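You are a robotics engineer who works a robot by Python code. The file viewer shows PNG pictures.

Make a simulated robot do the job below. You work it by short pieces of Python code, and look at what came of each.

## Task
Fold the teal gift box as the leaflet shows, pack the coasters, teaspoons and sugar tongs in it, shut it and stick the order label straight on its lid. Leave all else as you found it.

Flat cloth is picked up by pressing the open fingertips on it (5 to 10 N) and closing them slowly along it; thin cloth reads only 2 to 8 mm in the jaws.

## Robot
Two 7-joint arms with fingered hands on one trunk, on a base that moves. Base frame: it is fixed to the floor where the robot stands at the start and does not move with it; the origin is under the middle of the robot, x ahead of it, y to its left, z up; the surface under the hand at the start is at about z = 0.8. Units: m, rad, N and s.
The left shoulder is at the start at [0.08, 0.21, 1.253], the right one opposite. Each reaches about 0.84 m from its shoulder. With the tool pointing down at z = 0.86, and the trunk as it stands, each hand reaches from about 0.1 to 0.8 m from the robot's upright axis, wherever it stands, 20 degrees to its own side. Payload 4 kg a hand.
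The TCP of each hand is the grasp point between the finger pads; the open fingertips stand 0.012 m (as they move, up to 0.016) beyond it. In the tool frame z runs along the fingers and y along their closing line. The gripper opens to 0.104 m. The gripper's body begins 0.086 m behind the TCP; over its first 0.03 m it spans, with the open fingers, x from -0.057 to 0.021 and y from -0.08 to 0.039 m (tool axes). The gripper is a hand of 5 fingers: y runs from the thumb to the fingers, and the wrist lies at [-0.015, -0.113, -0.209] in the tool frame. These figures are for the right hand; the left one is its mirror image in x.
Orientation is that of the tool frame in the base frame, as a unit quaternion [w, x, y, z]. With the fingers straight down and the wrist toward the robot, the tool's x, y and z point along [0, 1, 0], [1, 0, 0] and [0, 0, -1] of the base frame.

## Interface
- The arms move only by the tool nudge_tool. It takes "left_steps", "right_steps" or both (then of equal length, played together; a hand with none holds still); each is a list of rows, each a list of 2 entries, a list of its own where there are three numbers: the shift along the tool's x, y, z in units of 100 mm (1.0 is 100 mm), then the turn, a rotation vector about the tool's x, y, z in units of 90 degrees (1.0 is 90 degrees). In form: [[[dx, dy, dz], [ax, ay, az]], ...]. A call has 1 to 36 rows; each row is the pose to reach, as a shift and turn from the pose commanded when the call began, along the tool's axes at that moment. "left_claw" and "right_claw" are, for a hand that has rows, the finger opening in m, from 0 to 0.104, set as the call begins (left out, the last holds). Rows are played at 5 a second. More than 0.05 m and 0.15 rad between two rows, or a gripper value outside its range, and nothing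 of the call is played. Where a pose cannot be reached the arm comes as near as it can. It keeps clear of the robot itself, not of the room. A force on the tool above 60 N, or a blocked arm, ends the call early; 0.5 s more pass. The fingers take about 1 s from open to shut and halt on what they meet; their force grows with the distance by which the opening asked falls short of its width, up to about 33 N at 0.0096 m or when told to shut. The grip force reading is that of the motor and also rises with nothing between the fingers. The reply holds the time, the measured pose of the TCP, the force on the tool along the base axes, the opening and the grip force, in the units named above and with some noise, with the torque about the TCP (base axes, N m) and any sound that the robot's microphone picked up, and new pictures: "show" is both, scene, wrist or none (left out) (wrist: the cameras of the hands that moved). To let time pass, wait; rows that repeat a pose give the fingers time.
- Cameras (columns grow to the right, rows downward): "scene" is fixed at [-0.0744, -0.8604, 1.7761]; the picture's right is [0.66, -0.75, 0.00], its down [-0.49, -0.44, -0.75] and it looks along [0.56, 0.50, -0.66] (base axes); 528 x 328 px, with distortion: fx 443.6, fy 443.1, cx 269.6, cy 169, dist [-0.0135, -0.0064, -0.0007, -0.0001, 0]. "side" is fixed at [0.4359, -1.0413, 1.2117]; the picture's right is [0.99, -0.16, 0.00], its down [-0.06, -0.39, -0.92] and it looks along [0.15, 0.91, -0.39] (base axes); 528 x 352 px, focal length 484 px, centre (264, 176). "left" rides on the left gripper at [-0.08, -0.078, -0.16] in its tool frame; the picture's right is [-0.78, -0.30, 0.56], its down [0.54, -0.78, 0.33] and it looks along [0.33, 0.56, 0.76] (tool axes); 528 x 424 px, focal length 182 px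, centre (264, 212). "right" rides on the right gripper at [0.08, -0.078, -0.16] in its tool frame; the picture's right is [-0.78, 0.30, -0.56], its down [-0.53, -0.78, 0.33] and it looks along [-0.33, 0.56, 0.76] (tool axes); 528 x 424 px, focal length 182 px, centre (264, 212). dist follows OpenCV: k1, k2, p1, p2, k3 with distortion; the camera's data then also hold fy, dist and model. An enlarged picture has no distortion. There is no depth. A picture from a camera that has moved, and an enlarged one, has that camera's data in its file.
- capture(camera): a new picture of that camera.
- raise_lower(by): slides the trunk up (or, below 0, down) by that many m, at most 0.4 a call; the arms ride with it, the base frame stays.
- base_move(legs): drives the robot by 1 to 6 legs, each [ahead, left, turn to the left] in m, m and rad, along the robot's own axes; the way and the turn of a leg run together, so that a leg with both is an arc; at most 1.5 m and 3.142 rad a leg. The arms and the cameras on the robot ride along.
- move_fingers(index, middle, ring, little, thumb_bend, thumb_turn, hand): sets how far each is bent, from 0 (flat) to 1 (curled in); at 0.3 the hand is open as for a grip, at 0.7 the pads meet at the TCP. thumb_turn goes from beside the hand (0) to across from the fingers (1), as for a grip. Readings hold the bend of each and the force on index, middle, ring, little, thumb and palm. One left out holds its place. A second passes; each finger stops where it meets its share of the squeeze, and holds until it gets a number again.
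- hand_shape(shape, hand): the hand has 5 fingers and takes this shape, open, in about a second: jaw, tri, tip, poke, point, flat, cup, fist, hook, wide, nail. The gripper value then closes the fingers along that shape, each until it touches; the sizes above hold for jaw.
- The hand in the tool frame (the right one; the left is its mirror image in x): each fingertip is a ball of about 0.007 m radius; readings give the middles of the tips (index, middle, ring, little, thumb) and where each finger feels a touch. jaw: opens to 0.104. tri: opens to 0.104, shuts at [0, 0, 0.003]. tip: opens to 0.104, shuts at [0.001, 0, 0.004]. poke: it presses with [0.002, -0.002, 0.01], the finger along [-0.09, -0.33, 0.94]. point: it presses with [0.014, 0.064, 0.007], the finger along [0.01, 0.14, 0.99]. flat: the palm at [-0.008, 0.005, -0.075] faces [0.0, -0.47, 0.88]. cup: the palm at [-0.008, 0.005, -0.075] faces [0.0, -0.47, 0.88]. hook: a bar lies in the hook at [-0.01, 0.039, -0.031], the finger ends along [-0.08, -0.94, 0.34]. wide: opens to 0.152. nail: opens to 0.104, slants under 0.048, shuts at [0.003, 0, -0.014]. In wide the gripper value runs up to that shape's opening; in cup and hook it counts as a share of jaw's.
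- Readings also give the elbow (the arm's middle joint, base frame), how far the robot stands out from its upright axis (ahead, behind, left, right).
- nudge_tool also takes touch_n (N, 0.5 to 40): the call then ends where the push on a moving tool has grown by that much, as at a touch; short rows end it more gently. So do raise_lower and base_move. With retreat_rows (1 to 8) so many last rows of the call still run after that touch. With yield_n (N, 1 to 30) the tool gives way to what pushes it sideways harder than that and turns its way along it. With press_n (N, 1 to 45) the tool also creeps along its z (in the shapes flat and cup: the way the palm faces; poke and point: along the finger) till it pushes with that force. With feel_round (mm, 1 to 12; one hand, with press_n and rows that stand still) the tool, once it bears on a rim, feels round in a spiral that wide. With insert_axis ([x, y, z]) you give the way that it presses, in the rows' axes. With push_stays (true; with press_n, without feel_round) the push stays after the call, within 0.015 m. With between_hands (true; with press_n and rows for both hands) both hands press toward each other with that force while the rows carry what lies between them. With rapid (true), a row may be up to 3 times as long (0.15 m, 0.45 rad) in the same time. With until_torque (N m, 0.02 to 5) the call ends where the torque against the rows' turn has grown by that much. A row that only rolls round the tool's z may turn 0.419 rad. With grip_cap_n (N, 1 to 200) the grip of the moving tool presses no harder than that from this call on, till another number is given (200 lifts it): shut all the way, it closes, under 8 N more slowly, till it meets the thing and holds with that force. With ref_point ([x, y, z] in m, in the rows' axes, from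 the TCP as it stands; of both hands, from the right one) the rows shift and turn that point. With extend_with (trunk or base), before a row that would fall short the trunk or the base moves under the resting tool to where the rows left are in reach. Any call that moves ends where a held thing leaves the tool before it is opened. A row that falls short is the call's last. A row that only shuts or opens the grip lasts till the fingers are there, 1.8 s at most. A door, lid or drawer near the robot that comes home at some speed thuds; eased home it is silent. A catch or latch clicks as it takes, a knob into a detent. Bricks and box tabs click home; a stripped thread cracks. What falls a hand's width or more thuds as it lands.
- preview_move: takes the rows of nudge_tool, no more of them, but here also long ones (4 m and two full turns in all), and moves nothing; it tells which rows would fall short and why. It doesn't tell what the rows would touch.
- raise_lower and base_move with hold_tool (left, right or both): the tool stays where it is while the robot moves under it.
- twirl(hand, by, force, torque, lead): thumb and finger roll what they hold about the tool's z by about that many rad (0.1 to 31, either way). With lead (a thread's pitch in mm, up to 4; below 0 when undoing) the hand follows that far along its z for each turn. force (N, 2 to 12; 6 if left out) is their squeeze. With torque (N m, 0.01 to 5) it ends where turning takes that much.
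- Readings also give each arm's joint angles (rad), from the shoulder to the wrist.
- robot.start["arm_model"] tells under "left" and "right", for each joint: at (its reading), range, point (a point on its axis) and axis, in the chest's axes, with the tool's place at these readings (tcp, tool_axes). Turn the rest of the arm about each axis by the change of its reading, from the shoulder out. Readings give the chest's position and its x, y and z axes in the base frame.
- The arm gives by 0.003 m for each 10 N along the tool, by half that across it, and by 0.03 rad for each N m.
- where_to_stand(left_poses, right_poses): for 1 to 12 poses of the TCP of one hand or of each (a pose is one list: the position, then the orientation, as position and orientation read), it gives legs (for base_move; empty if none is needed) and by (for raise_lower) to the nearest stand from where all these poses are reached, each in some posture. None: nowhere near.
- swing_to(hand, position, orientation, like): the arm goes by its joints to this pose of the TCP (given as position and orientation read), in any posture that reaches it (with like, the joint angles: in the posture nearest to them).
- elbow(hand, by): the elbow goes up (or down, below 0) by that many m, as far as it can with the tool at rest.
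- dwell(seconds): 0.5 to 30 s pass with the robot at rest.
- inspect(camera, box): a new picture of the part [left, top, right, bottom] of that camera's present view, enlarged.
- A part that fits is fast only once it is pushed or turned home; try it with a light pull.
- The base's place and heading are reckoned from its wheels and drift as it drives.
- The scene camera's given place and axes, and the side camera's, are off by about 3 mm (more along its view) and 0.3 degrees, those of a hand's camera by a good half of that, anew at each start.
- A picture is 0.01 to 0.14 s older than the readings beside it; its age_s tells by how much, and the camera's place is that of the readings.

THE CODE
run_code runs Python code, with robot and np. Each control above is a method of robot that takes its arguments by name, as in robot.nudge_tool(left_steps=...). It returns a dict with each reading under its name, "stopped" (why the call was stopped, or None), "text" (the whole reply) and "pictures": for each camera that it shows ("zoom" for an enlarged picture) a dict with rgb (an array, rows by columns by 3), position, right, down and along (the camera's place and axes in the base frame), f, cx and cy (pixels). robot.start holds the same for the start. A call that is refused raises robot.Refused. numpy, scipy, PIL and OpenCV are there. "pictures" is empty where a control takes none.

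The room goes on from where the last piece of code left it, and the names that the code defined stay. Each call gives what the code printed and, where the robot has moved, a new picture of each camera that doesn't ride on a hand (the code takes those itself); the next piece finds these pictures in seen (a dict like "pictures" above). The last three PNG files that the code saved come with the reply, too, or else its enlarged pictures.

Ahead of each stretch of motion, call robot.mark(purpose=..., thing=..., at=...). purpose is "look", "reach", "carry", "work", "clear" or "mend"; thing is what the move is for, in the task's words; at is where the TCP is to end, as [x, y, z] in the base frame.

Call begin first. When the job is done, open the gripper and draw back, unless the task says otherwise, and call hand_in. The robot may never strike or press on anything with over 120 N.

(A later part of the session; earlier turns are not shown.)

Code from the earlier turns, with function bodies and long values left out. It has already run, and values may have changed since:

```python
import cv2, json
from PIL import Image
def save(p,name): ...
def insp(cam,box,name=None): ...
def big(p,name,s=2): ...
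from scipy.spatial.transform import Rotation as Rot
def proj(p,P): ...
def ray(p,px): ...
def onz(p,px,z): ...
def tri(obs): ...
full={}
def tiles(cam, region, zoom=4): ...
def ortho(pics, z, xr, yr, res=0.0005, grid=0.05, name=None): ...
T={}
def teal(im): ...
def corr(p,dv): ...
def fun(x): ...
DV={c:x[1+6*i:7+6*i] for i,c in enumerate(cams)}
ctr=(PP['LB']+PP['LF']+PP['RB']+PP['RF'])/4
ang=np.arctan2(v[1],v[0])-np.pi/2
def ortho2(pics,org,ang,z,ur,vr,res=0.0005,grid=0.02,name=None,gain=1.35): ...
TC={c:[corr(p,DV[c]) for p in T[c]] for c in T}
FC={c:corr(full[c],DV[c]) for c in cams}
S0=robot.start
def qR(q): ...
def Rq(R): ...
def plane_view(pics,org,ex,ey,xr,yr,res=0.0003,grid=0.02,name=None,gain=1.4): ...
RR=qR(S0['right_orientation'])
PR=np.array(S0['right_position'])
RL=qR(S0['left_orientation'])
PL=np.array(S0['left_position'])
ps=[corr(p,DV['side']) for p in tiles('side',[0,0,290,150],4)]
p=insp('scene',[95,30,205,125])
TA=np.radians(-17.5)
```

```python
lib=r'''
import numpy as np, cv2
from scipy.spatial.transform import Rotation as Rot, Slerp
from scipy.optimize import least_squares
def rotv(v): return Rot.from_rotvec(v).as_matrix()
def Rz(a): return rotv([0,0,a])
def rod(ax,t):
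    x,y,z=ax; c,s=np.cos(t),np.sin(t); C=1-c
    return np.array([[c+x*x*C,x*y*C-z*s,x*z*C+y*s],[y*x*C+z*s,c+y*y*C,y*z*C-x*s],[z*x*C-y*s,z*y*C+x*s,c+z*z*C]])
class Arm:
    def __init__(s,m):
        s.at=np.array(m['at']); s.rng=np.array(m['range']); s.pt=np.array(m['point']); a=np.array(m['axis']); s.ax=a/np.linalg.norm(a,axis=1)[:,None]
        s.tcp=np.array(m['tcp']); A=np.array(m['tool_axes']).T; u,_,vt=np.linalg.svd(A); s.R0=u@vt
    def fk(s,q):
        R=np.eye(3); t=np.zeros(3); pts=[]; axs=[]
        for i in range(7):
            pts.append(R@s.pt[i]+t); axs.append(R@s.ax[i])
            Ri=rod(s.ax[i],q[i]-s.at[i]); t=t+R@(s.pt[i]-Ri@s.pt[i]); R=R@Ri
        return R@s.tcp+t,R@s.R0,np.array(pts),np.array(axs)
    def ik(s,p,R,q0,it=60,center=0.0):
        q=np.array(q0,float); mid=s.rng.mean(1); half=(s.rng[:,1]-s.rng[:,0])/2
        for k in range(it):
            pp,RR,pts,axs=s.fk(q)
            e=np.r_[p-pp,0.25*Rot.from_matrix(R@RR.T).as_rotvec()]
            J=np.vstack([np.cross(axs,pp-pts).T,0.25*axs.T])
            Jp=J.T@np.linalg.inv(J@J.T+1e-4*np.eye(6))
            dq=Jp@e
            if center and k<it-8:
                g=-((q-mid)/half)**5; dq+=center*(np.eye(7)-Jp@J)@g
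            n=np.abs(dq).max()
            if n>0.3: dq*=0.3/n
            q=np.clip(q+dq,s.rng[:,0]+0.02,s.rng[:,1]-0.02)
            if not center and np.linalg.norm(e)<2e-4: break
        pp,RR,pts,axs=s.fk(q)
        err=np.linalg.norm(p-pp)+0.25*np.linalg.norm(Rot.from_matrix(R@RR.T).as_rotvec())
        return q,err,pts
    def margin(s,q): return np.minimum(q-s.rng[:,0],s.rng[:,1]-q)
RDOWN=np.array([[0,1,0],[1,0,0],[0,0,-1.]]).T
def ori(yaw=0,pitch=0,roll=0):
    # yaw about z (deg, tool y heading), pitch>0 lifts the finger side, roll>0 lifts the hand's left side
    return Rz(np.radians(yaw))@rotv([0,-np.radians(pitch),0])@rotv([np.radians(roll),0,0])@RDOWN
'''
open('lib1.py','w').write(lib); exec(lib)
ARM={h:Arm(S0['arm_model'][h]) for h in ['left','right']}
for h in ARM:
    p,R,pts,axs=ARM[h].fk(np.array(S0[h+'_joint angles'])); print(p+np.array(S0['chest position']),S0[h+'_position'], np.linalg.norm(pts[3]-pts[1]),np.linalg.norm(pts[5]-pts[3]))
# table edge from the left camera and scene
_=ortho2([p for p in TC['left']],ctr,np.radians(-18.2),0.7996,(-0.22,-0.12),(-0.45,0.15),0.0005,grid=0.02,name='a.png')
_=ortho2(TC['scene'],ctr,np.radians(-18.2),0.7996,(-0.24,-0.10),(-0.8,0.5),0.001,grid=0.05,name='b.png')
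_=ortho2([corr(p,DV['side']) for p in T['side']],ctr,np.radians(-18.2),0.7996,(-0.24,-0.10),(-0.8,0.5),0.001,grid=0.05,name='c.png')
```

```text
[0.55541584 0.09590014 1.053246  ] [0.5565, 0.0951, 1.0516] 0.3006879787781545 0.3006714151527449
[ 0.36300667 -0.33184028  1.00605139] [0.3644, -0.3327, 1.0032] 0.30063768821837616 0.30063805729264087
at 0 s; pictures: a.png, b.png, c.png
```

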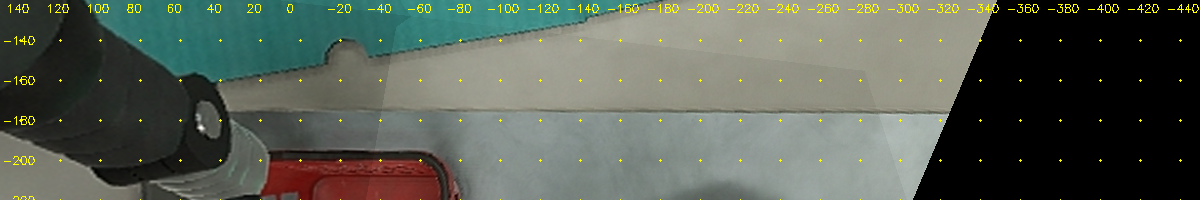

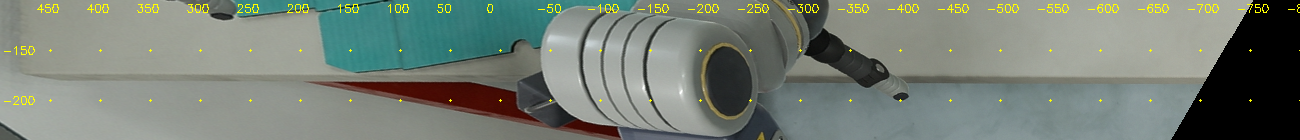

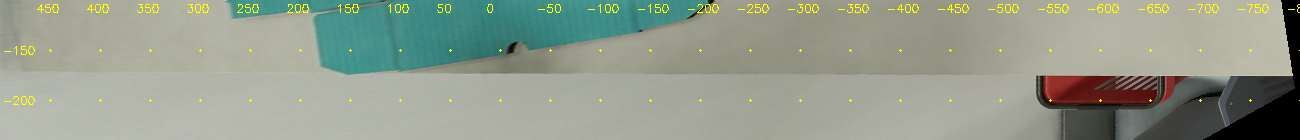

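```python
TA=np.radians(-18.35); RT=Rz(TA)
ct=RT.T@np.r_[ctr,0]; print('box in table frame',ct); A_EDGE=ct[0]-0.174; ZT=0.7996
BOX0=RT@np.array([A_EDGE+0.040,ct[1],0]); BOX0[2]=ZT
def bw(u,v,h,org=None,yaw=None):
    return (BOX0 if org is None else org)+Rz(TA if yaw is None else yaw)@np.array([u,v,h])/1000
FT=np.array([-0.005,0.104,-0.02])
def pose_tip(u,v,h,yaw,pitch=0,roll=0,tip=np.zeros(3)):
    R=ori(np.degrees(TA)+yaw,pitch,roll); return bw(u,v,h)-R@tip,R
keyp={'Lstart':('left',(np.r_[ctr,0.81]+[-0.024,0.03,0],ori(-8.7))),
'Lhold':('left',pose_tip(-24,30,10,0)),
'Lhold2':('left',pose_tip(20,30,10,-45)),
'Rback0':('right',pose_tip(125,-95,8,85,15,0,FT)),
'Rback1':('right',pose_tip(70,-95,55,90,25,0,FT)),
'Rfront':('right',pose_tip(-135,-60,-12,70,15,0,FT)),
'Rside':('right',pose_tip(-60,-180,-12,50,15,0,FT)),
'Rpinch':('right',pose_tip(0,-120,40,90)),
'Rover':('right',pose_tip(0,-120,130,90)),
'Rhold':('right',pose_tip(0,-20,10,60)),
'Lside':('left',pose_tip(-60,180,-12,-40,15,0,FT*[-1,1,1])),
'Lpinch':('left',pose_tip(0,120,40,-90)),
'Lover':('left',pose_tip(0,120,130,-90)),
'Lear':('left',pose_tip(100,170,30,-45)),
}
def best_ik(h,p,R,chest,hd,n=6,seed=0):
    rng=np.random.default_rng(seed); A=ARM[h]; pc=Rz(-hd)@(p-chest); Rc=Rz(-hd)@R; out=[]
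    for i in range(n):
        q0=A.at+(rng.normal(size=7)*0.5 if i else 0)
        q,e,pts=A.ik(pc,Rc,np.clip(q0,A.rng[:,0],A.rng[:,1]),it=50,center=0.3)
        out.append((e>0.002,-A.margin(q).min() if e<=0.002 else e,q,pts))
    out.sort(key=lambda t:(t[0],t[1])); return out[0]
for (a,b,hd,z) in [(0.10,0.09,-10,1.253),(0.12,0.09,-5,1.20),(0.12,0.09,-18,1.253)]:
    ch=RT@np.array([a,b,z]); print('stand',a,b,hd,z,np.round(ch,3))
    for k,(h,(p,R)) in keyp.items():
        bad_,m,q,pts=best_ik(h,p,R,ch,np.radians(hd),3)
        print('  ',k,'FAIL' if bad_ else 'ok',round(-m,2),np.round(q,2),'elbow',np.round(pts[3],2),'wrist',np.round(pts[5],2))
```

```text
box in table frame [0.63541158 0.33943772 0.        ]
stand 0.1 0.09 -10 1.253 [0.123 0.054 1.253]
   Lstart ok 0.94 [ 0.45  0.27 -0.58  1.47  0.04 -1.07  0.18] elbow [ 0.13  0.25 -0.29] wrist [ 0.42  0.21 -0.23]
   Lhold ok 0.71 [ 0.69 -0.17 -0.44  1.85  0.2  -1.11 -0.46] elbow [ 0.02  0.17 -0.29] wrist [ 0.3   0.25 -0.23]
   Lhold2 ok 0.6 [ 0.86  0.27 -0.68  1.49  0.75 -1.41 -1.11] elbow [ 0.11  0.27 -0.29] wrist [ 0.4   0.32 -0.23]
   Rback0 ok 0.85 [ 0.29  0.54 -0.73  0.88  1.31 -1.03 -1.46] elbow [ 0.21 -0.26 -0.26] wrist [ 0.49 -0.18 -0.32]
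   Rback1 ok 0.87 [ 0.43  0.42 -0.77  1.06  1.41 -1.14 -1.57] elbow [ 0.17 -0.27 -0.28] wrist [ 0.46 -0.19 -0.32]
   Rfront ok 0.7 [-0.18 -0.45 -0.39  1.66  0.62 -0.54 -1.03] elbow [-0.07 -0.24 -0.26] wrist [ 0.18 -0.08 -0.34]
   Rside ok 0.55 [-0.3  -0.61 -0.08  1.75  0.74 -0.38 -0.97] elbow [-0.1  -0.27 -0.24] wrist [ 0.16 -0.16 -0.34]
   Rpinch ok 0.84 [ 0.27  0.56 -1.09  1.43  0.88 -1.17 -0.66] elbow [ 0.22 -0.27 -0.26] wrist [ 0.41 -0.04 -0.2 ]
   Rover ok 0.75 [ 0.31  0.81 -1.2   1.59  1.04 -1.26 -0.42] elbow [ 0.27 -0.29 -0.21] wrist [ 0.41 -0.04 -0.11]
   Rhold ok 1.08 [-0.14  0.64 -1.08  1.22  0.39 -0.93  0.27] elbow [ 0.25 -0.2  -0.25] wrist [ 0.37  0.07 -0.23]
   Lside ok 0.31 [ 1.3   0.42 -0.24  0.9   0.93 -1.7  -2.01] elbow [ 0.1   0.31 -0.28] wrist [ 0.24  0.58 -0.34]
   Lpinch ok 0.45 [ 1.04  0.96 -1.36  1.05  1.57 -1.56 -1.78] elbow [ 0.18  0.43 -0.18] wrist [ 0.48  0.42 -0.2 ]
   Lover ok 0.42 [ 1.1   1.18 -1.44  1.22  1.8  -1.58 -1.62] elbow [ 0.19  0.47 -0.12] wrist [ 0.48  0.42 -0.11]
   Lear ok 0.67 [ 0.79  0.79 -0.69  0.86  1.09 -1.33 -1.31] elbow [ 0.21  0.36 -0.22] wrist [ 0.5   0.44 -0.21]
stand 0.12 0.09 -5 1.2 [0.142 0.048 1.2  ]
   Lstart ok 0.77 [ 0.37  0.33 -0.6   1.6   0.07 -1.24  0.2 ] elbow [ 0.15  0.25 -0.29] wrist [ 0.42  0.17 -0.18]
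   Lhold ok 0.57 [ 0.64 -0.11 -0.51  1.99  0.18 -1.29 -0.38] elbow [ 0.03  0.19 -0.3 ] wrist [ 0.31  0.23 -0.18]
   Lhold2 ok 0.52 [ 0.9   0.37 -0.87  1.62  0.82 -1.48 -0.94] elbow [ 0.13  0.3  -0.28] wrist [ 0.41  0.28 -0.18]
   Rback0 ok 0.85 [ 0.56  0.42 -0.81  1.25  1.15 -1.16 -1.25] elbow [ 0.16 -0.28 -0.28] wrist [ 0.46 -0.22 -0.27]
   Rback1 ok 0.73 [ 0.68  0.28 -0.81  1.39  1.25 -1.27 -1.38] elbow [ 0.12 -0.26 -0.29] wrist [ 0.42 -0.23 -0.27]
   Rfront ok 0.55 [-0.2  -0.6  -0.39  1.9   0.4  -0.57 -0.81] elbow [-0.1  -0.25 -0.24] wrist [ 0.15 -0.09 -0.29]
   Rside ok 0.35 [-0.15 -0.8  -0.13  1.99  0.64 -0.42 -0.92] elbow [-0.15 -0.25 -0.19] wrist [ 0.13 -0.17 -0.29]
   Rpinch ok 0.72 [ 0.45  0.58 -1.19  1.68  0.86 -1.29 -0.49] elbow [ 0.21 -0.29 -0.25] wrist [ 0.39 -0.08 -0.15]
   Rover ok 0.72 [ 0.46  0.97 -1.29  1.79  1.13 -1.29 -0.2 ] elbow [ 0.29 -0.34 -0.17] wrist [ 0.39 -0.08 -0.06]
   Rhold ok 0.87 [-0.    0.61 -1.1   1.47  0.34 -1.13  0.35] elbow [ 0.24 -0.23 -0.25] wrist [ 0.36  0.04 -0.18]
   Lside ok 0.23 [ 1.35  0.41 -0.42  1.12  1.03 -1.78 -1.84] elbow [ 0.09  0.31 -0.28] wrist [ 0.27  0.56 -0.29]
   Lpinch ok 0.45 [ 1.    1.09 -1.44  1.18  1.72 -1.56 -1.67] elbow [ 0.2   0.44 -0.14] wrist [ 0.5   0.38 -0.15]
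   Lover ok 0.39 [ 1.02  1.3  -1.43  1.28  1.92 -1.61 -1.54] elbow [ 0.21  0.47 -0.08] wrist [ 0.5   0.38 -0.06]
   Lear ok 0.61 [ 0.79  0.86 -0.81  1.    1.18 -1.39 -1.17] elbow [ 0.22  0.38 -0.2 ] wrist [ 0.52  0.4  -0.16]
stand 0.12 0.09 -18 1.253 [0.142 0.048 1.253]
   Lstart ok 0.92 [ 0.66  0.09 -0.51  1.64  0.03 -1.08  0.03] elbow [ 0.08  0.22 -0.3 ] wrist [ 0.37  0.26 -0.23]
   Lhold ok 0.6 [ 0.73 -0.32 -0.21  1.96  0.29 -1.11 -0.62] elbow [-0.01  0.14 -0.28] wrist [ 0.25  0.29 -0.23]
   Lhold2 ok 0.47 [ 0.91  0.1  -0.39  1.63  0.66 -1.54 -1.27] elbow [ 0.08  0.22 -0.3 ] wrist [ 0.33  0.37 -0.23]
   Rback0 ok 0.79 [ 0.11  0.59 -0.76  0.82  1.36 -0.99 -1.46] elbow [ 0.23 -0.24 -0.26] wrist [ 0.49 -0.11 -0.32]
   Rback1 ok 0.91 [ 0.25  0.46 -0.8   1.01  1.47 -1.09 -1.57] elbow [ 0.19 -0.25 -0.27] wrist [ 0.46 -0.13 -0.32]
   Rfront ok 0.72 [-0.17 -0.43 -0.5   1.63  0.59 -0.57 -1.05] elbow [-0.06 -0.24 -0.27] wrist [ 0.17 -0.06 -0.34]
   Rside ok 0.58 [-0.25 -0.57 -0.18  1.74  0.73 -0.45 -1.05] elbow [-0.1  -0.26 -0.24] wrist [ 0.16 -0.14 -0.34]
   Rpinch ok 0.89 [ 0.09  0.63 -1.13  1.37  0.93 -1.12 -0.63] elbow [ 0.25 -0.24 -0.25] wrist [ 0.4   0.01 -0.2 ]
   Rover ok 0.78 [ 0.13  0.86 -1.2   1.53  1.07 -1.22 -0.42] elbow [ 0.3  -0.26 -0.2 ] wrist [ 0.4   0.01 -0.11]
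   Rhold ok 1.11 [-0.32  0.7  -1.1   1.15  0.44 -0.89  0.29] elbow [ 0.26 -0.17 -0.23] wrist [ 0.34  0.12 -0.23]
   Lside ok 0.17 [ 1.38  0.41  0.09  0.91  0.71 -1.84 -2.15] elbow [ 0.1   0.31 -0.28] wrist [ 0.13  0.6  -0.34]
   Lpinch ok 0.42 [ 1.39  0.92 -1.44  1.23  1.55 -1.59 -1.77] elbow [ 0.1   0.45 -0.18] wrist [ 0.4   0.48 -0.2 ]
   Lover ok 0.43 [ 1.42  1.18 -1.52  1.39  1.82 -1.58 -1.62] elbow [ 0.1   0.49 -0.12] wrist [ 0.4   0.48 -0.11]
   Lear ok 0.57 [ 1.07  0.67 -0.66  1.05  1.02 -1.44 -1.33] elbow [ 0.15  0.37 -0.24] wrist [ 0.41  0.51 -0.21]
at 0 s; pictures: none, as the robot has not moved
```

```python
lib2=r'''
from scipy.ndimage import gaussian_filter1d
ST={'last':None}; CMD={}; LOG=[]
def meas(h,r=None):
    r=r or ST['last']; return np.array(r[h+'_position']),qR(r[h+'_orientation'])
def note_(r):
    ST['last']=r; LOG.append({k:v for k,v in r.items() if k!='pictures'}); return r
def sync(*hs):
    for h in hs or ['left','right']: CMD[h]=meas(h)
def tips(h,r=None):
    r=r or ST['last']; p,R=meas(h,r); return p+np.array(r[h+'_fingertips'])@R.T
def rep(r=None,hs=('left','right')):
    r=r or ST['last']
    print('t',r['time'],'stopped',r['stopped'])
    for h in hs:
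        print(' ',h,'p',np.round(r[h+'_position'],4),'F',r[h+'_ft_force'],'w',r[h+'_grip_width'],'ff',r[h+'_finger forces'],'q',np.round(r[h+'_joint angles'],2))
    known=('time','left_','right_','trunk','robot x','stands','chest')
    for l in r['text'].split('\n'):
        if not l.startswith(known): print('  >',l)
def mkpath(wps,speeds=0.15,w=0.6,smooth=0.02,n=None,ease=True):
    # wps: list of (p,R) incl. the start; returns row poses (5 per s)
    if np.isscalar(speeds): speeds=[speeds]*(len(wps)-1)
    ts=[0]
    for (p0,R0),(p1,R1),v in zip(wps[:-1],wps[1:],speeds):
        ts.append(ts[-1]+max(np.linalg.norm(p1-p0)/v,np.linalg.norm(Rot.from_matrix(R1@R0.T).as_rotvec())/w,1e-3))
    ts=np.array(ts); dt=0.01
    sig=smooth/np.mean(speeds) if smooth else 0
    pad=2.0*sig if ease else 0
    tt=np.arange(-pad,ts[-1]+pad+dt/2,dt); tc=np.clip(tt,0,ts[-1])
    P=np.stack([np.interp(tc,ts,[w_[0][i] for w_ in wps]) for i in range(3)],-1)
    Q=Slerp(ts,Rot.from_matrix(np.array([w_[1] for w_ in wps])))(tc).as_quat()
    for i in range(1,len(Q)):
        if Q[i]@Q[i-1]<0: Q[i]*=-1
    if sig>0:
        P=gaussian_filter1d(P,sig/dt,axis=0,mode='nearest'); Q=gaussian_filter1d(Q,sig/dt,axis=0,mode='nearest')
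    N=n or max(1,int(np.ceil((tt[-1]-tt[0])/0.2)))
    idx=np.round(np.linspace(0,len(tt)-1,N+1)).astype(int)[1:]
    out=[(P[i],Rot.from_quat(Q[i]).as_matrix()) for i in idx]; out[-1]=wps[-1]
    return out
def rows(h,poses,c=None):
    p0,R0=c or CMD[h]
    return [[(R0.T@(p-p0)/0.1).tolist(),(Rot.from_matrix(R0.T@R).as_rotvec()/(np.pi/2)).tolist()] for p,R in poses]
def pad2(l,r):
    if l and r:
        n=max(len(l),len(r)); l=l+[l[-1]]*(n-len(l)); r=r+[r[-1]]*(n-len(r))
    return l,r
def prev(left=None,right=None):
    left,right=pad2(left,right); a={}
    if left: a['left_steps']=rows('left',left)
    if right: a['right_steps']=rows('right',right)
    r=robot.preview_move(**a); print('preview:',r['text'][:700]); return r
def go(left=None,right=None,quiet=False,**kw):
    left,right=pad2(left,right); a=dict(kw)
    if left: a['left_steps']=rows('left',left)
    if right: a['right_steps']=rows('right',right)
    r=note_(robot.nudge_tool(**a))
    for h,ps in (('left',left),('right',right)):
        if ps:
            CMD[h]=ps[-1]
            p,R=meas(h)
            e=(p-ps[-1][0])*1000; ea=np.degrees(Rot.from_matrix(R@ps[-1][1].T).as_rotvec())
            if not quiet: print(h,'rows',len(ps),'err mm',np.round(e,1),'deg',np.round(ea,1))
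            if r['stopped'] or 'press_n' in kw or 'yield_n' in kw: sync(h)
    if not quiet: rep(r,[h for h,ps in (('left',left),('right',right)) if ps])
    return r
def mark(purpose,thing,at): robot.mark(purpose=purpose,thing=thing,at=[float(x) for x in at])
'''
open('lib2.py','w').write(lib2); exec(lib2)
note_(S0)
mark('reach','teal gift box',[0.70,0.03,1.05])
r=note_(robot.base_move(legs=[[0.131,0.043,np.radians(-10)]]))
print(r['text'])
```

```text
time: 2.0
left_position: [0.6985, 0.03, 1.0522]
left_orientation: [-0.001, 0.766, 0.643, -0.001]
left_ft_force: [0.5, 0.4, 0.2]
left_moment: [0.0, -0.01, 0.02]
left_grip_width: 0.1035
left_grip_force: 0.0
left_shape: jaw
left_bend: [0.3, 0.3, 0.3, 0.3, 0.3, 0.97]
left_finger forces: [0.0, 0.0, 0.0, 0.1, 0.0, 0.0]
left_fingertips: [[-0.006, 0.058, 0.0029], [0.0108, 0.0592, 0.0038], [0.0289, 0.0607, -0.0008], [0.0438, 0.0573, -0.0191], [0.0003, -0.0581, 0.0027]]
left_joint angles: [-0.194, 0.764, -0.101, 1.663, -0.106, -1.799, 0.232]
left_elbow: [0.4292, 0.1601, 1.0235]
right_position: [0.4337, -0.3573, 1.0049]
right_orientation: [0.0, 0.767, 0.642, -0.001]
right_ft_force: [0.8, -0.8, -0.3]
right_moment: [0.02, 0.0, 0.0]
right_grip_width: 0.1037
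right_grip_force: 0.2
right_shape: jaw
right_bend: [0.3, 0.3, 0.3, 0.3, 0.3, 0.97]
right_finger forces: [0.0, 0.1, 0.1, 0.1, 0.0, 0.0]
right_fingertips: [[0.0058, 0.0584, 0.0028], [-0.0104, 0.0586, 0.0042], [-0.0274, 0.0589, 0.0001], [-0.0431, 0.057, -0.0195], [-0.0003, -0.0589, 0.002]]
right_joint angles: [0.422, 0.276, 0.286, 2.257, 0.363, -1.988, -0.478]
right_elbow: [0.2326, -0.2192, 0.9598]
trunk travel left (down, up): [-0.628, 0.212]
robot x, y, heading: [0.1355, 0.0348, -0.171]
stands out: [0.633, 0.27, 0.285, 0.395]
chest position: [0.1366, 0.0324, 1.2537]
chest axes: [[0.9847, -0.1742, -0.0025], [0.1742, 0.9847, 0.0005], [0.0023, -0.0009, 1.0]]
at 2 s; pictures: scene, side
```

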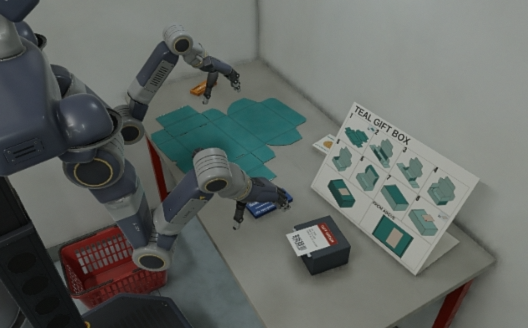

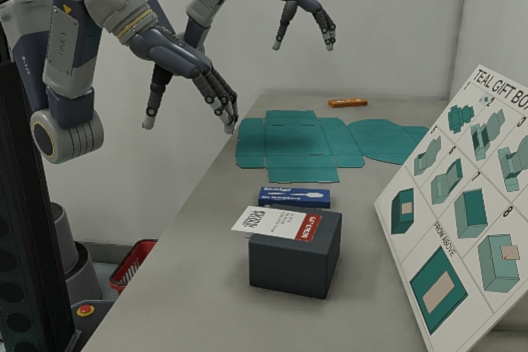

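```python
lib3=r'''
from PIL import Image
TH=2.5
def mir(P): return [(u,-v) for u,v in P][::-1]
_ear=[(82.3,120),(82.3,189),(86,194.5),(134.5,194.5),(146.5,170),(149.5,120)]
_dust=[(154,112),(156,122),(161,133),(170,144),(183,155),(200,166),(219,176),(277,176),(299.5,112)]
_inner=[(-76.5,202.5),(-73.5,274),(-57.5,274),(-56,277),(-28,277),(-26.5,274),(26.5,274),(28,277),(56,277),(57.5,274),(73.5,274),(76.5,202.5)]
_notch=[(-152+10.5*np.sin(t),10.5*np.cos(t)) for t in np.linspace(0,np.pi,7)]
_tuck=[(307,107),(354,107),(364,104),(371,97),(374,87),(374,-87),(371,-97),(364,-104),(354,-107),(307,-107)]
PAN={'base':(None,None,None,[(-79.3,123),(79.3,123),(79.3,-123),(-79.3,-123)]),
 'front':('base',(-79.3,0),(0,1),[(-79.3,120),(-152,120)]+_notch+[(-152,-120),(-79.3,-120)]),
 'back':('base',(79.3,0),(0,-1),[(79.3,120),(152,120),(152,-120),(79.3,-120)]),
 'lid':('back',(152,0),(0,-1),[(152,112),(307,112),(307,-112),(152,-112)]),
 'tuck':('lid',(307,0),(0,-1),_tuck)}
for sd,sg in (('L',1),('R',-1)):
    m=(lambda P:P) if sg>0 else mir
    PAN['dust'+sd]=('lid',(0,112*sg),(sg,0),m(_dust))
    PAN['eB'+sd]=('back',(0,120*sg),(sg,0),m(_ear))
    PAN['eF'+sd]=('front',(0,120*sg),(sg,0),m([(-u,v) for u,v in _ear]))
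    PAN['side'+sd]=('base',(0,123*sg),(sg,0),m([(-80.5,123),(-80.5,196.5),(80.5,196.5),(80.5,123)]))
    PAN['strip'+sd]=('side'+sd,(0,196.5*sg),(sg,0),m([(-77,196.5),(-76.5,202.5),(76.5,202.5),(77,196.5)]))
    PAN['inner'+sd]=('strip'+sd,(0,202.5*sg),(sg,0),m(_inner))
SLOTS=[[(s1*26,s2*114.2),(s1*58,s2*114.2),(s1*58,s2*119),(s1*26,s2*119)] for s1 in(1,-1) for s2 in (1,-1)]
def frames(B):
    # B: dict with org (table point under base middle), yaw (deg), optional tilt (deg, back up) about u=tu; crease angles in deg. returns panel->(R,t) mapping flat mm coords to world m
    R=Rz(np.radians(B['yaw'])); t=np.array(B['org'],float)
    if B.get('tilt'):
        Rt=rotv([0,-np.radians(B['tilt']),0]); c=np.array([B.get('tu',-40)/1000,0,0]); t=t+R@(c-Rt@c); R=R@Rt
    F={'base':(R,t)}
    for k,(par,pt,ax,poly) in PAN.items():
        if par is None: continue
        Rp,tp=F[par]; Rh=rod(np.array([ax[0],ax[1],0.]),np.radians(B.get(k,0))); c=np.array([pt[0],pt[1],TH/2])/1000
        F[k]=(Rp@Rh,tp+Rp@(c-Rh@c))
    return F
def onp(B,k,u,v,w=TH):
    R,t=frames(B)[k]; return t+R@np.array([u,v,w])/1000
def bw(u,v,h,B=None):
    B=B or BX; return np.array(B['org'])+Rz(np.radians(B['yaw']))@np.array([u,v,h])/1000
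def wb(P,B=None):
    B=B or BX; return (np.asarray(P)-np.array(B['org']))@Rz(np.radians(B['yaw']))*1000
def outlines(B,campos=None):
    F=frames(B); out={}
    for k,(par,pt,ax,poly) in PAN.items():
        R,t=F[k]; w=TH
        if campos is not None and (np.asarray(campos)-(t+R@np.array([*np.mean(poly,0),0])/1000))@R[:,2]<0: w=0
        out[k]=t+np.array([(u,v,w) for u,v in poly])/1000@R.T
    R,t=F['base']
    for i,s_ in enumerate(SLOTS): out['slot%d'%i]=t+np.array([(u,v,TH) for u,v in s_])/1000@R.T
    return out
CAL={}
def calib(c,p):
    if c in ('scene','side'): return corr(p,CAL[c])
    M=np.array([p['right'],p['down'],p['along']]).T
    return corr(p,np.r_[M@CAL[c][:3],M@CAL[c][3:]])
def cap(c): return calib(c,robot.capture(camera=c)['pictures'][c])
def zoom(c,P,size,p0=None):
    # enlarged picture around the world point P, about size m wide
    p0=p0 or cap(c); H,W=p0['rgb'].shape[:2]; uv=proj(p0,P)[0]; d=(np.asarray(P)-p0['position'])@p0['along']
    w=min(W,max(W/6,size*p0['f']/d)); h=w*H/W
    x0=np.clip(uv[0]-w/2,0,W-w); y0=np.clip(uv[1]-h/2,0,H-h)
    return calib(c,robot.inspect(camera=c,box=[int(x0),int(y0),int(x0+w),int(y0+h)])['pictures']['zoom'])
def show(p,name,B=None,pts=None,s=2,gain=1.3,only=None,polys=None):
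    im=cv2.resize(np.clip(np.asarray(p['rgb']).astype(np.float32)*gain,0,255).astype(np.uint8),None,fx=s,fy=s,interpolation=cv2.INTER_CUBIC)
    def px(P): return (proj(p,P)+0.5)*s-0.5
    L=[]
    if B is not None: L=[P for k,P in outlines(B,p['position']).items() if not only or k in only]
    if polys is not None: L+=list(polys)
    for P in L:
        P=np.asarray(P)
        if (((P-p['position'])@p['along'])<0.01).any(): continue
        cv2.polylines(im,[np.round(px(P)*16).astype(np.int32)],True,(255,60,60),1,cv2.LINE_AA,4)
    if pts is not None:
        for P in np.atleast_2d(pts):
            d=(P-p['position'])@p['along']
            if d>0.01:
                c=px(P)[0]
                if np.abs(c).max()<1e4: cv2.circle(im,(int(c[0]*16),int(c[1]*16)),int(0.007*p['f']*s/d*16),(255,255,0),1,cv2.LINE_AA,4)
    if name: Image.fromarray(im).save(name)
    return im
def alltips(): return np.vstack([tips('left'),tips('right')])
'''
open('lib3.py','w').write(lib3); exec(lib3)
for c in ['scene','side']: CAL[c]=DV[c].copy()
for c in ['left','right']:
    M=np.array([full[c]['right'],full[c]['down'],full[c]['along']]).T; CAL[c]=np.r_[M.T@DV[c][:3],M.T@DV[c][3:]]
BX={'org':np.r_[ctr,ZT],'yaw':np.degrees(ang)}
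sync()
show(zoom('left',bw(0,0,0),0.8),'a.png',BX,alltips())
show(zoom('right',bw(0,-100,0),0.6),'b.png',BX,alltips())
show(zoom('side',[0.56,-0.15,1.02],0.45),'c.png',BX,alltips())
```

```text
at 2 s; pictures: a.png, b.png, c.png
```

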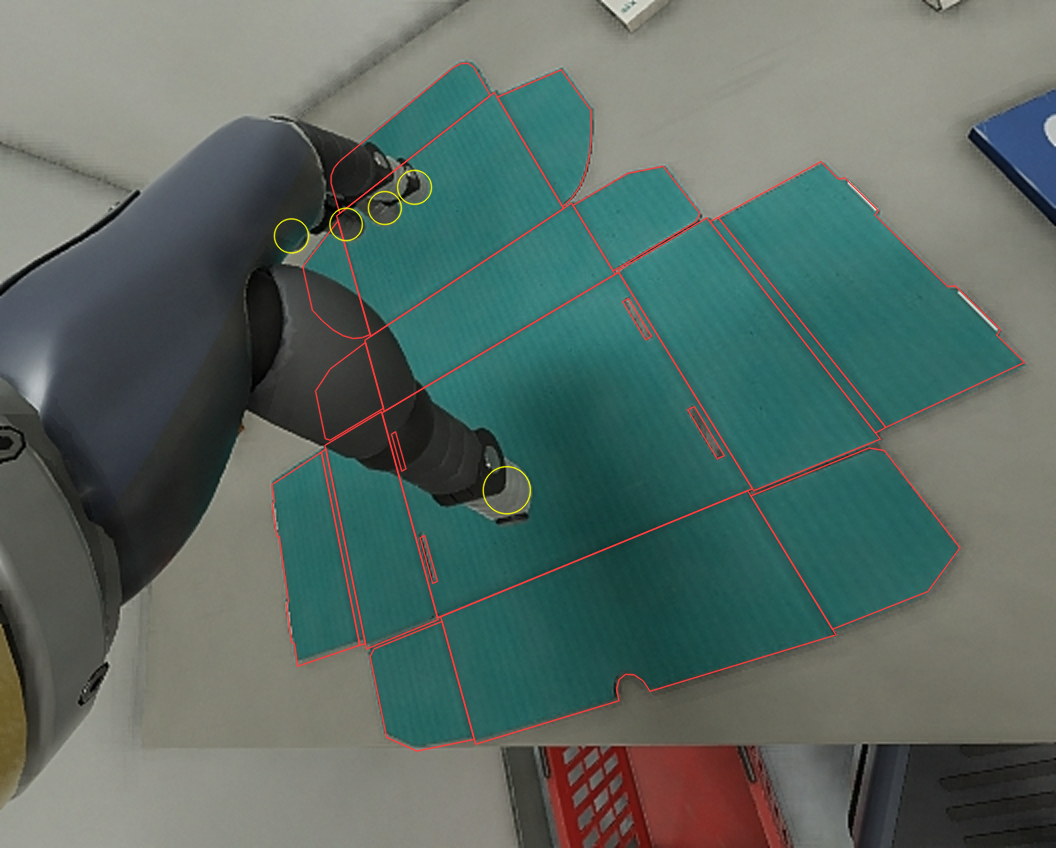

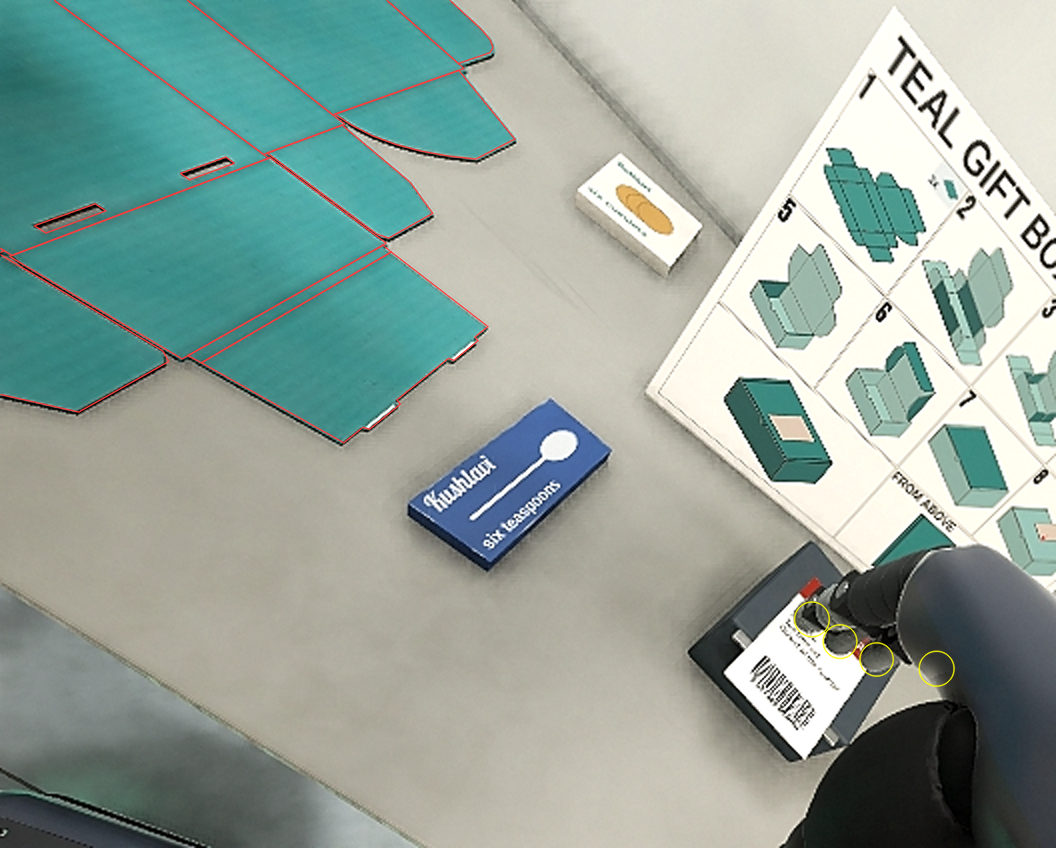

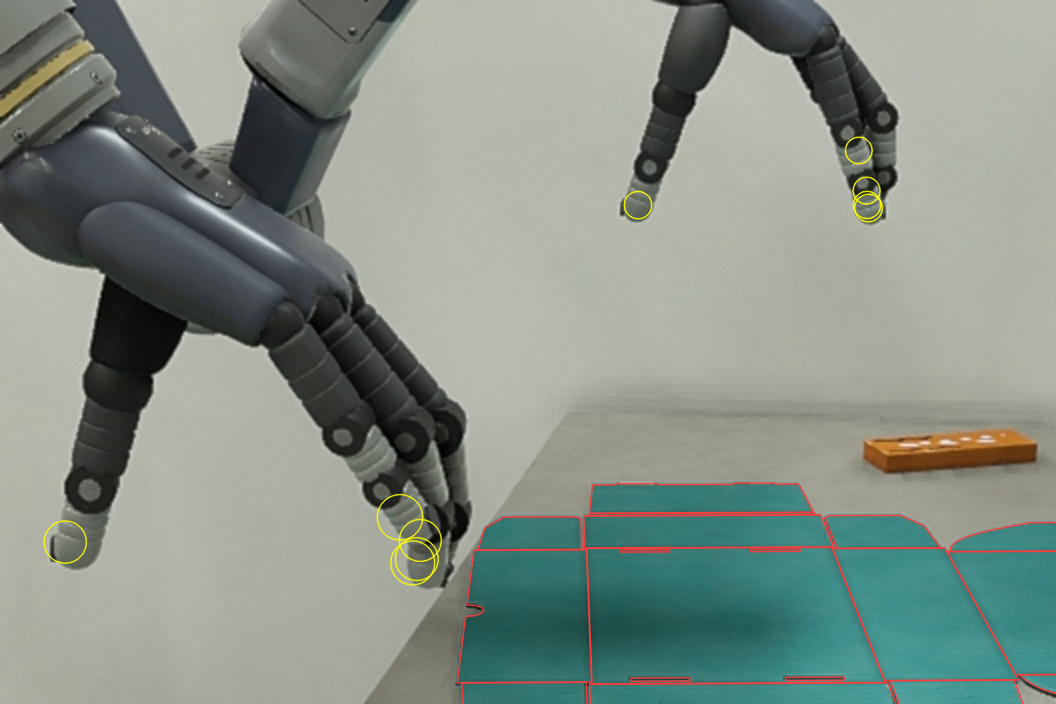

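```python
mark('reach','teal gift box',CMD['right'][0])
r=note_(robot.hand_shape(shape='flat',hand='right'))
rep(r,['right']); print(r['right_fingertips'],r['right_bend'])
PR,RR=meas('right')
ps=[calib('side',p) for p in tiles('side',[60,0,290,160],4)]
_=plane_view(ps,PR+RR[:,0]*(-0.012),RR[:,1],RR[:,2],(-0.14,0.14),(-0.18,0.03),name='a.png')
show(zoom('scene',PR,0.35),'b.png',None,tips('right'))
show(cap('right'),'c.png',None,tips('right'))
```

```text
t 2.9 stopped None
  right p [ 0.4335 -0.3575  1.0048] F [-0.8, -0.6, -0.3] w 0.0001 ff [0.0, 0.0, 0.1, 0.0, 0.0, 0.1] q [ 0.42  0.28  0.29  2.26  0.36 -1.99 -0.48]
[[0.0111, 0.0947, -0.0202], [-0.0108, 0.1015, -0.0158], [-0.0317, 0.0915, -0.0162], [-0.0536, 0.0744, -0.0343], [0.046, 0.0515, -0.0452]] [0.01, 0.04, 0.06, 0.01, 0.73, 0.2]
at 3 s; pictures: scene, side, a.png, b.png, c.png
```

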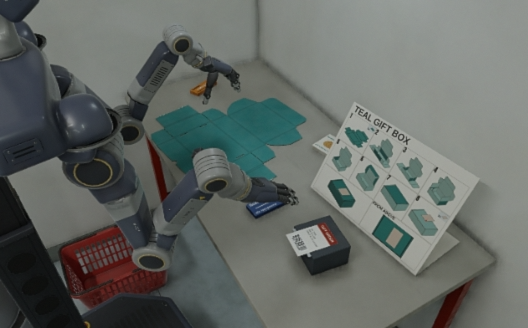

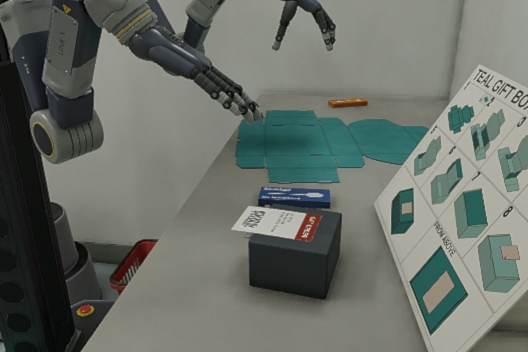

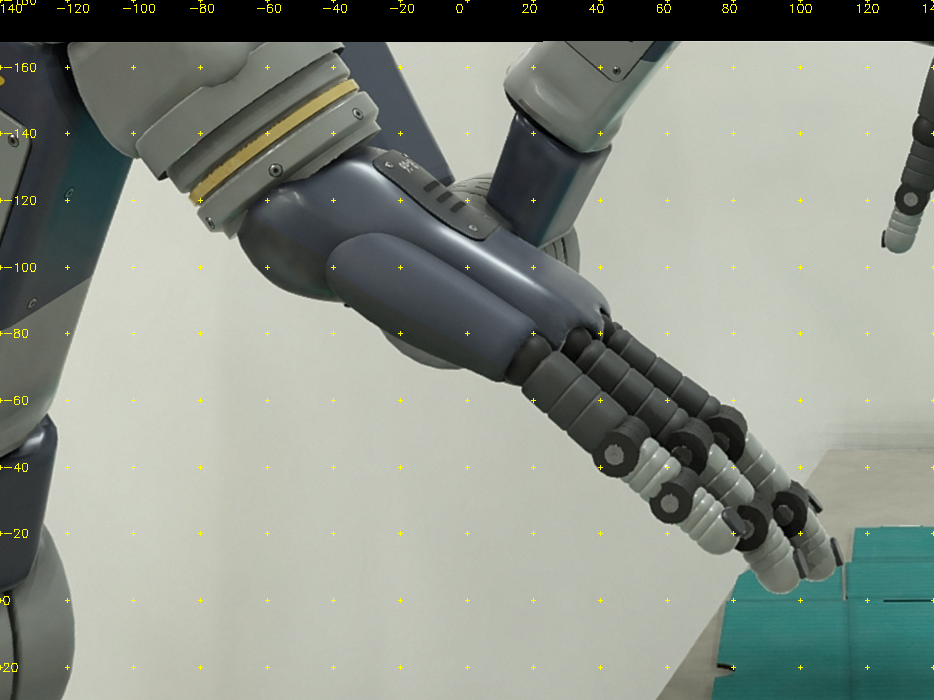

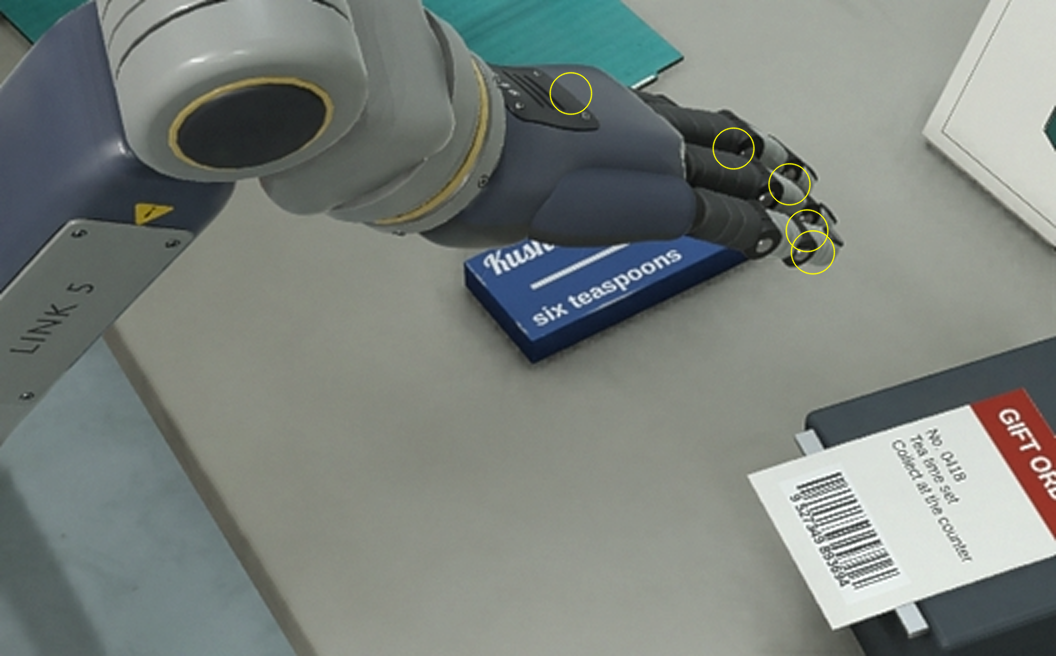

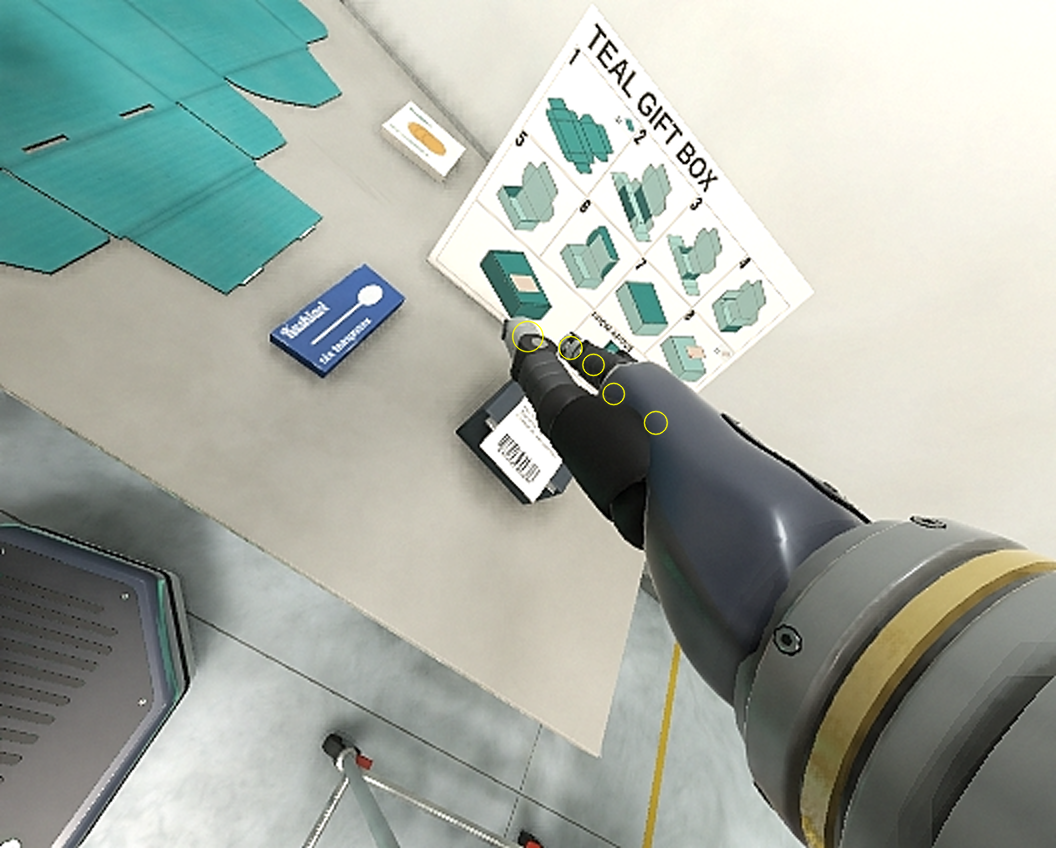

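```python
P0=np.array([0.56,-0.50,0.86])
pa=zoom('scene',P0,0.30); pb=zoom('side',P0,0.24); pc=zoom('right',P0,0.3)
def gridshow(p,name,s=2,step=50):
    im=show(p,None,s=s)
    for x in range(0,p['rgb'].shape[1],step):
        cv2.putText(im,str(x),(x*s,12),0,0.4,(255,255,0),1)
        for y in range(0,p['rgb'].shape[0],step): cv2.drawMarker(im,(x*s,y*s),(255,255,0),cv2.MARKER_CROSS,5,1)
    for y in range(0,p['rgb'].shape[0],step): cv2.putText(im,str(y),(0,y*s+4),0,0.4,(255,255,0),1)
    Image.fromarray(im).save(name)
show(pa,'a.png'); show(pb,'b.png'); show(pc,'c.png')
```

```text
at 3 s; pictures: a.png, b.png, c.png
```

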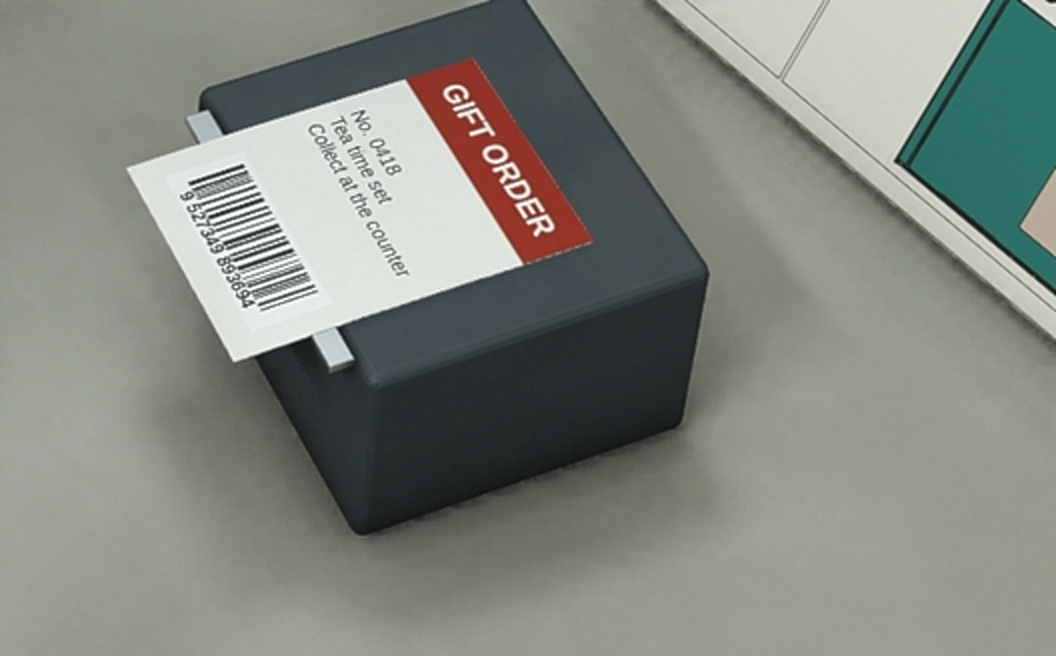

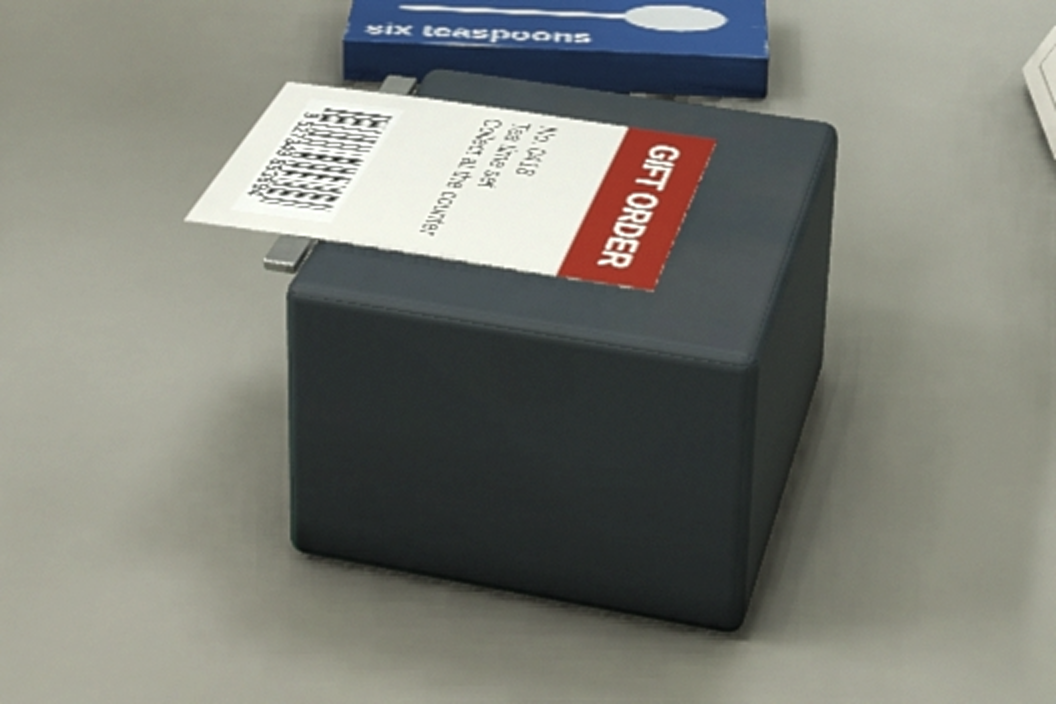

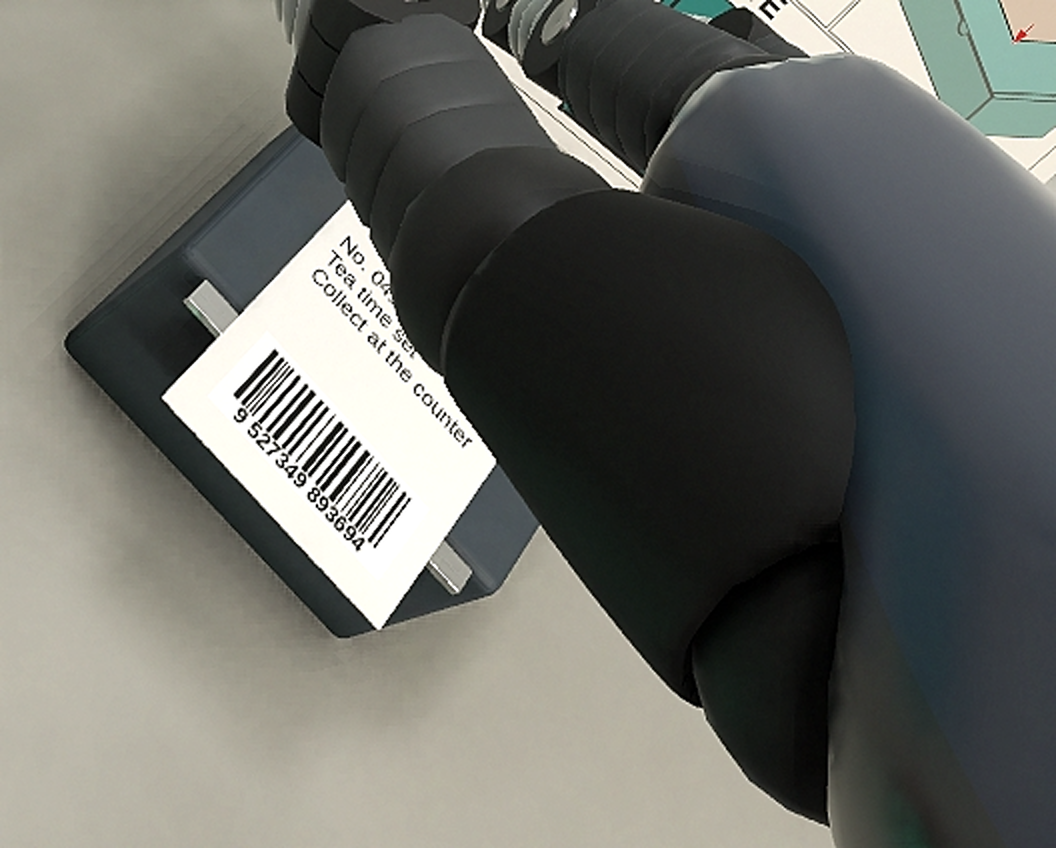

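```python
def h2(x,y,s=2): return ((x+0.5)/s-0.5,(y+0.5)/s-0.5)
def wt(P): return np.asarray(P)@RT
LAB={}
for k,o in {'FL':[(pa,h2(127,168)),(pb,h2(286,82)),(pc,h2(162,398))],'FR':[(pa,h2(234,362)),(pb,h2(184,221)),(pc,h2(380,629))],'BL':[(pa,h2(475,58)),(pb,h2(716,139))],'BR':[(pa,h2(594,241)),(pb,h2(654,291))],
  'hFL':[(pa,h2(200,92)),(pb,h2(426,69))],'hFR':[(pa,h2(372,386)),(pb,h2(288,293))],'hBR':[(pa,h2(709,270)),(pb,h2(753,366))],'hFRb':[(pa,h2(358,536)),(pb,h2(293,552))]}.items():
    X,e=tri(o); LAB[k]=X; print(k,np.round(X,4),np.round(wt(X),3),np.round(np.array(e)*1000,1))
print(np.linalg.norm(LAB['FL']-LAB['FR']),np.linalg.norm(LAB['FL']-LAB['BL']))
pa=zoom('scene',[0.63,-0.235,0.81],0.25); pb=zoom('side',[0.63,-0.235,0.81],0.2); pc=zoom('right',[0.63,-0.235,0.81],0.25)
show(pa,'a.png'); show(pb,'b.png'); show(pc,'c.png')
```

```text
FL [ 0.5189 -0.382   0.8745] [ 0.613 -0.199  0.874] [1.1 0.4 1.5]
FR [ 0.485  -0.4501  0.8743] [ 0.602 -0.275  0.874] [1.  0.7 1.5]
BL [ 0.6214 -0.4336  0.8761] [ 0.726 -0.216  0.876] [0.4 0.4]
BR [ 0.5881 -0.5007  0.875 ] [ 0.716 -0.29   0.875] [0.3 0.3]
hFL [ 0.5574 -0.3789  0.8739] [ 0.648 -0.184  0.874] [0.4 0.4]
hFR [ 0.5065 -0.4829  0.872 ] [ 0.633 -0.299  0.872] [0.3 0.3]
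hBR [ 0.603  -0.5307  0.8725] [ 0.739 -0.314  0.872] [0.5 0.5]
hFRb [ 0.5068 -0.4832  0.8006] [ 0.633 -0.299  0.801] [0.5 0.5]
0.07602951970046778 0.11477040642278104
at 3 s; pictures: a.png, b.png, c.png
```

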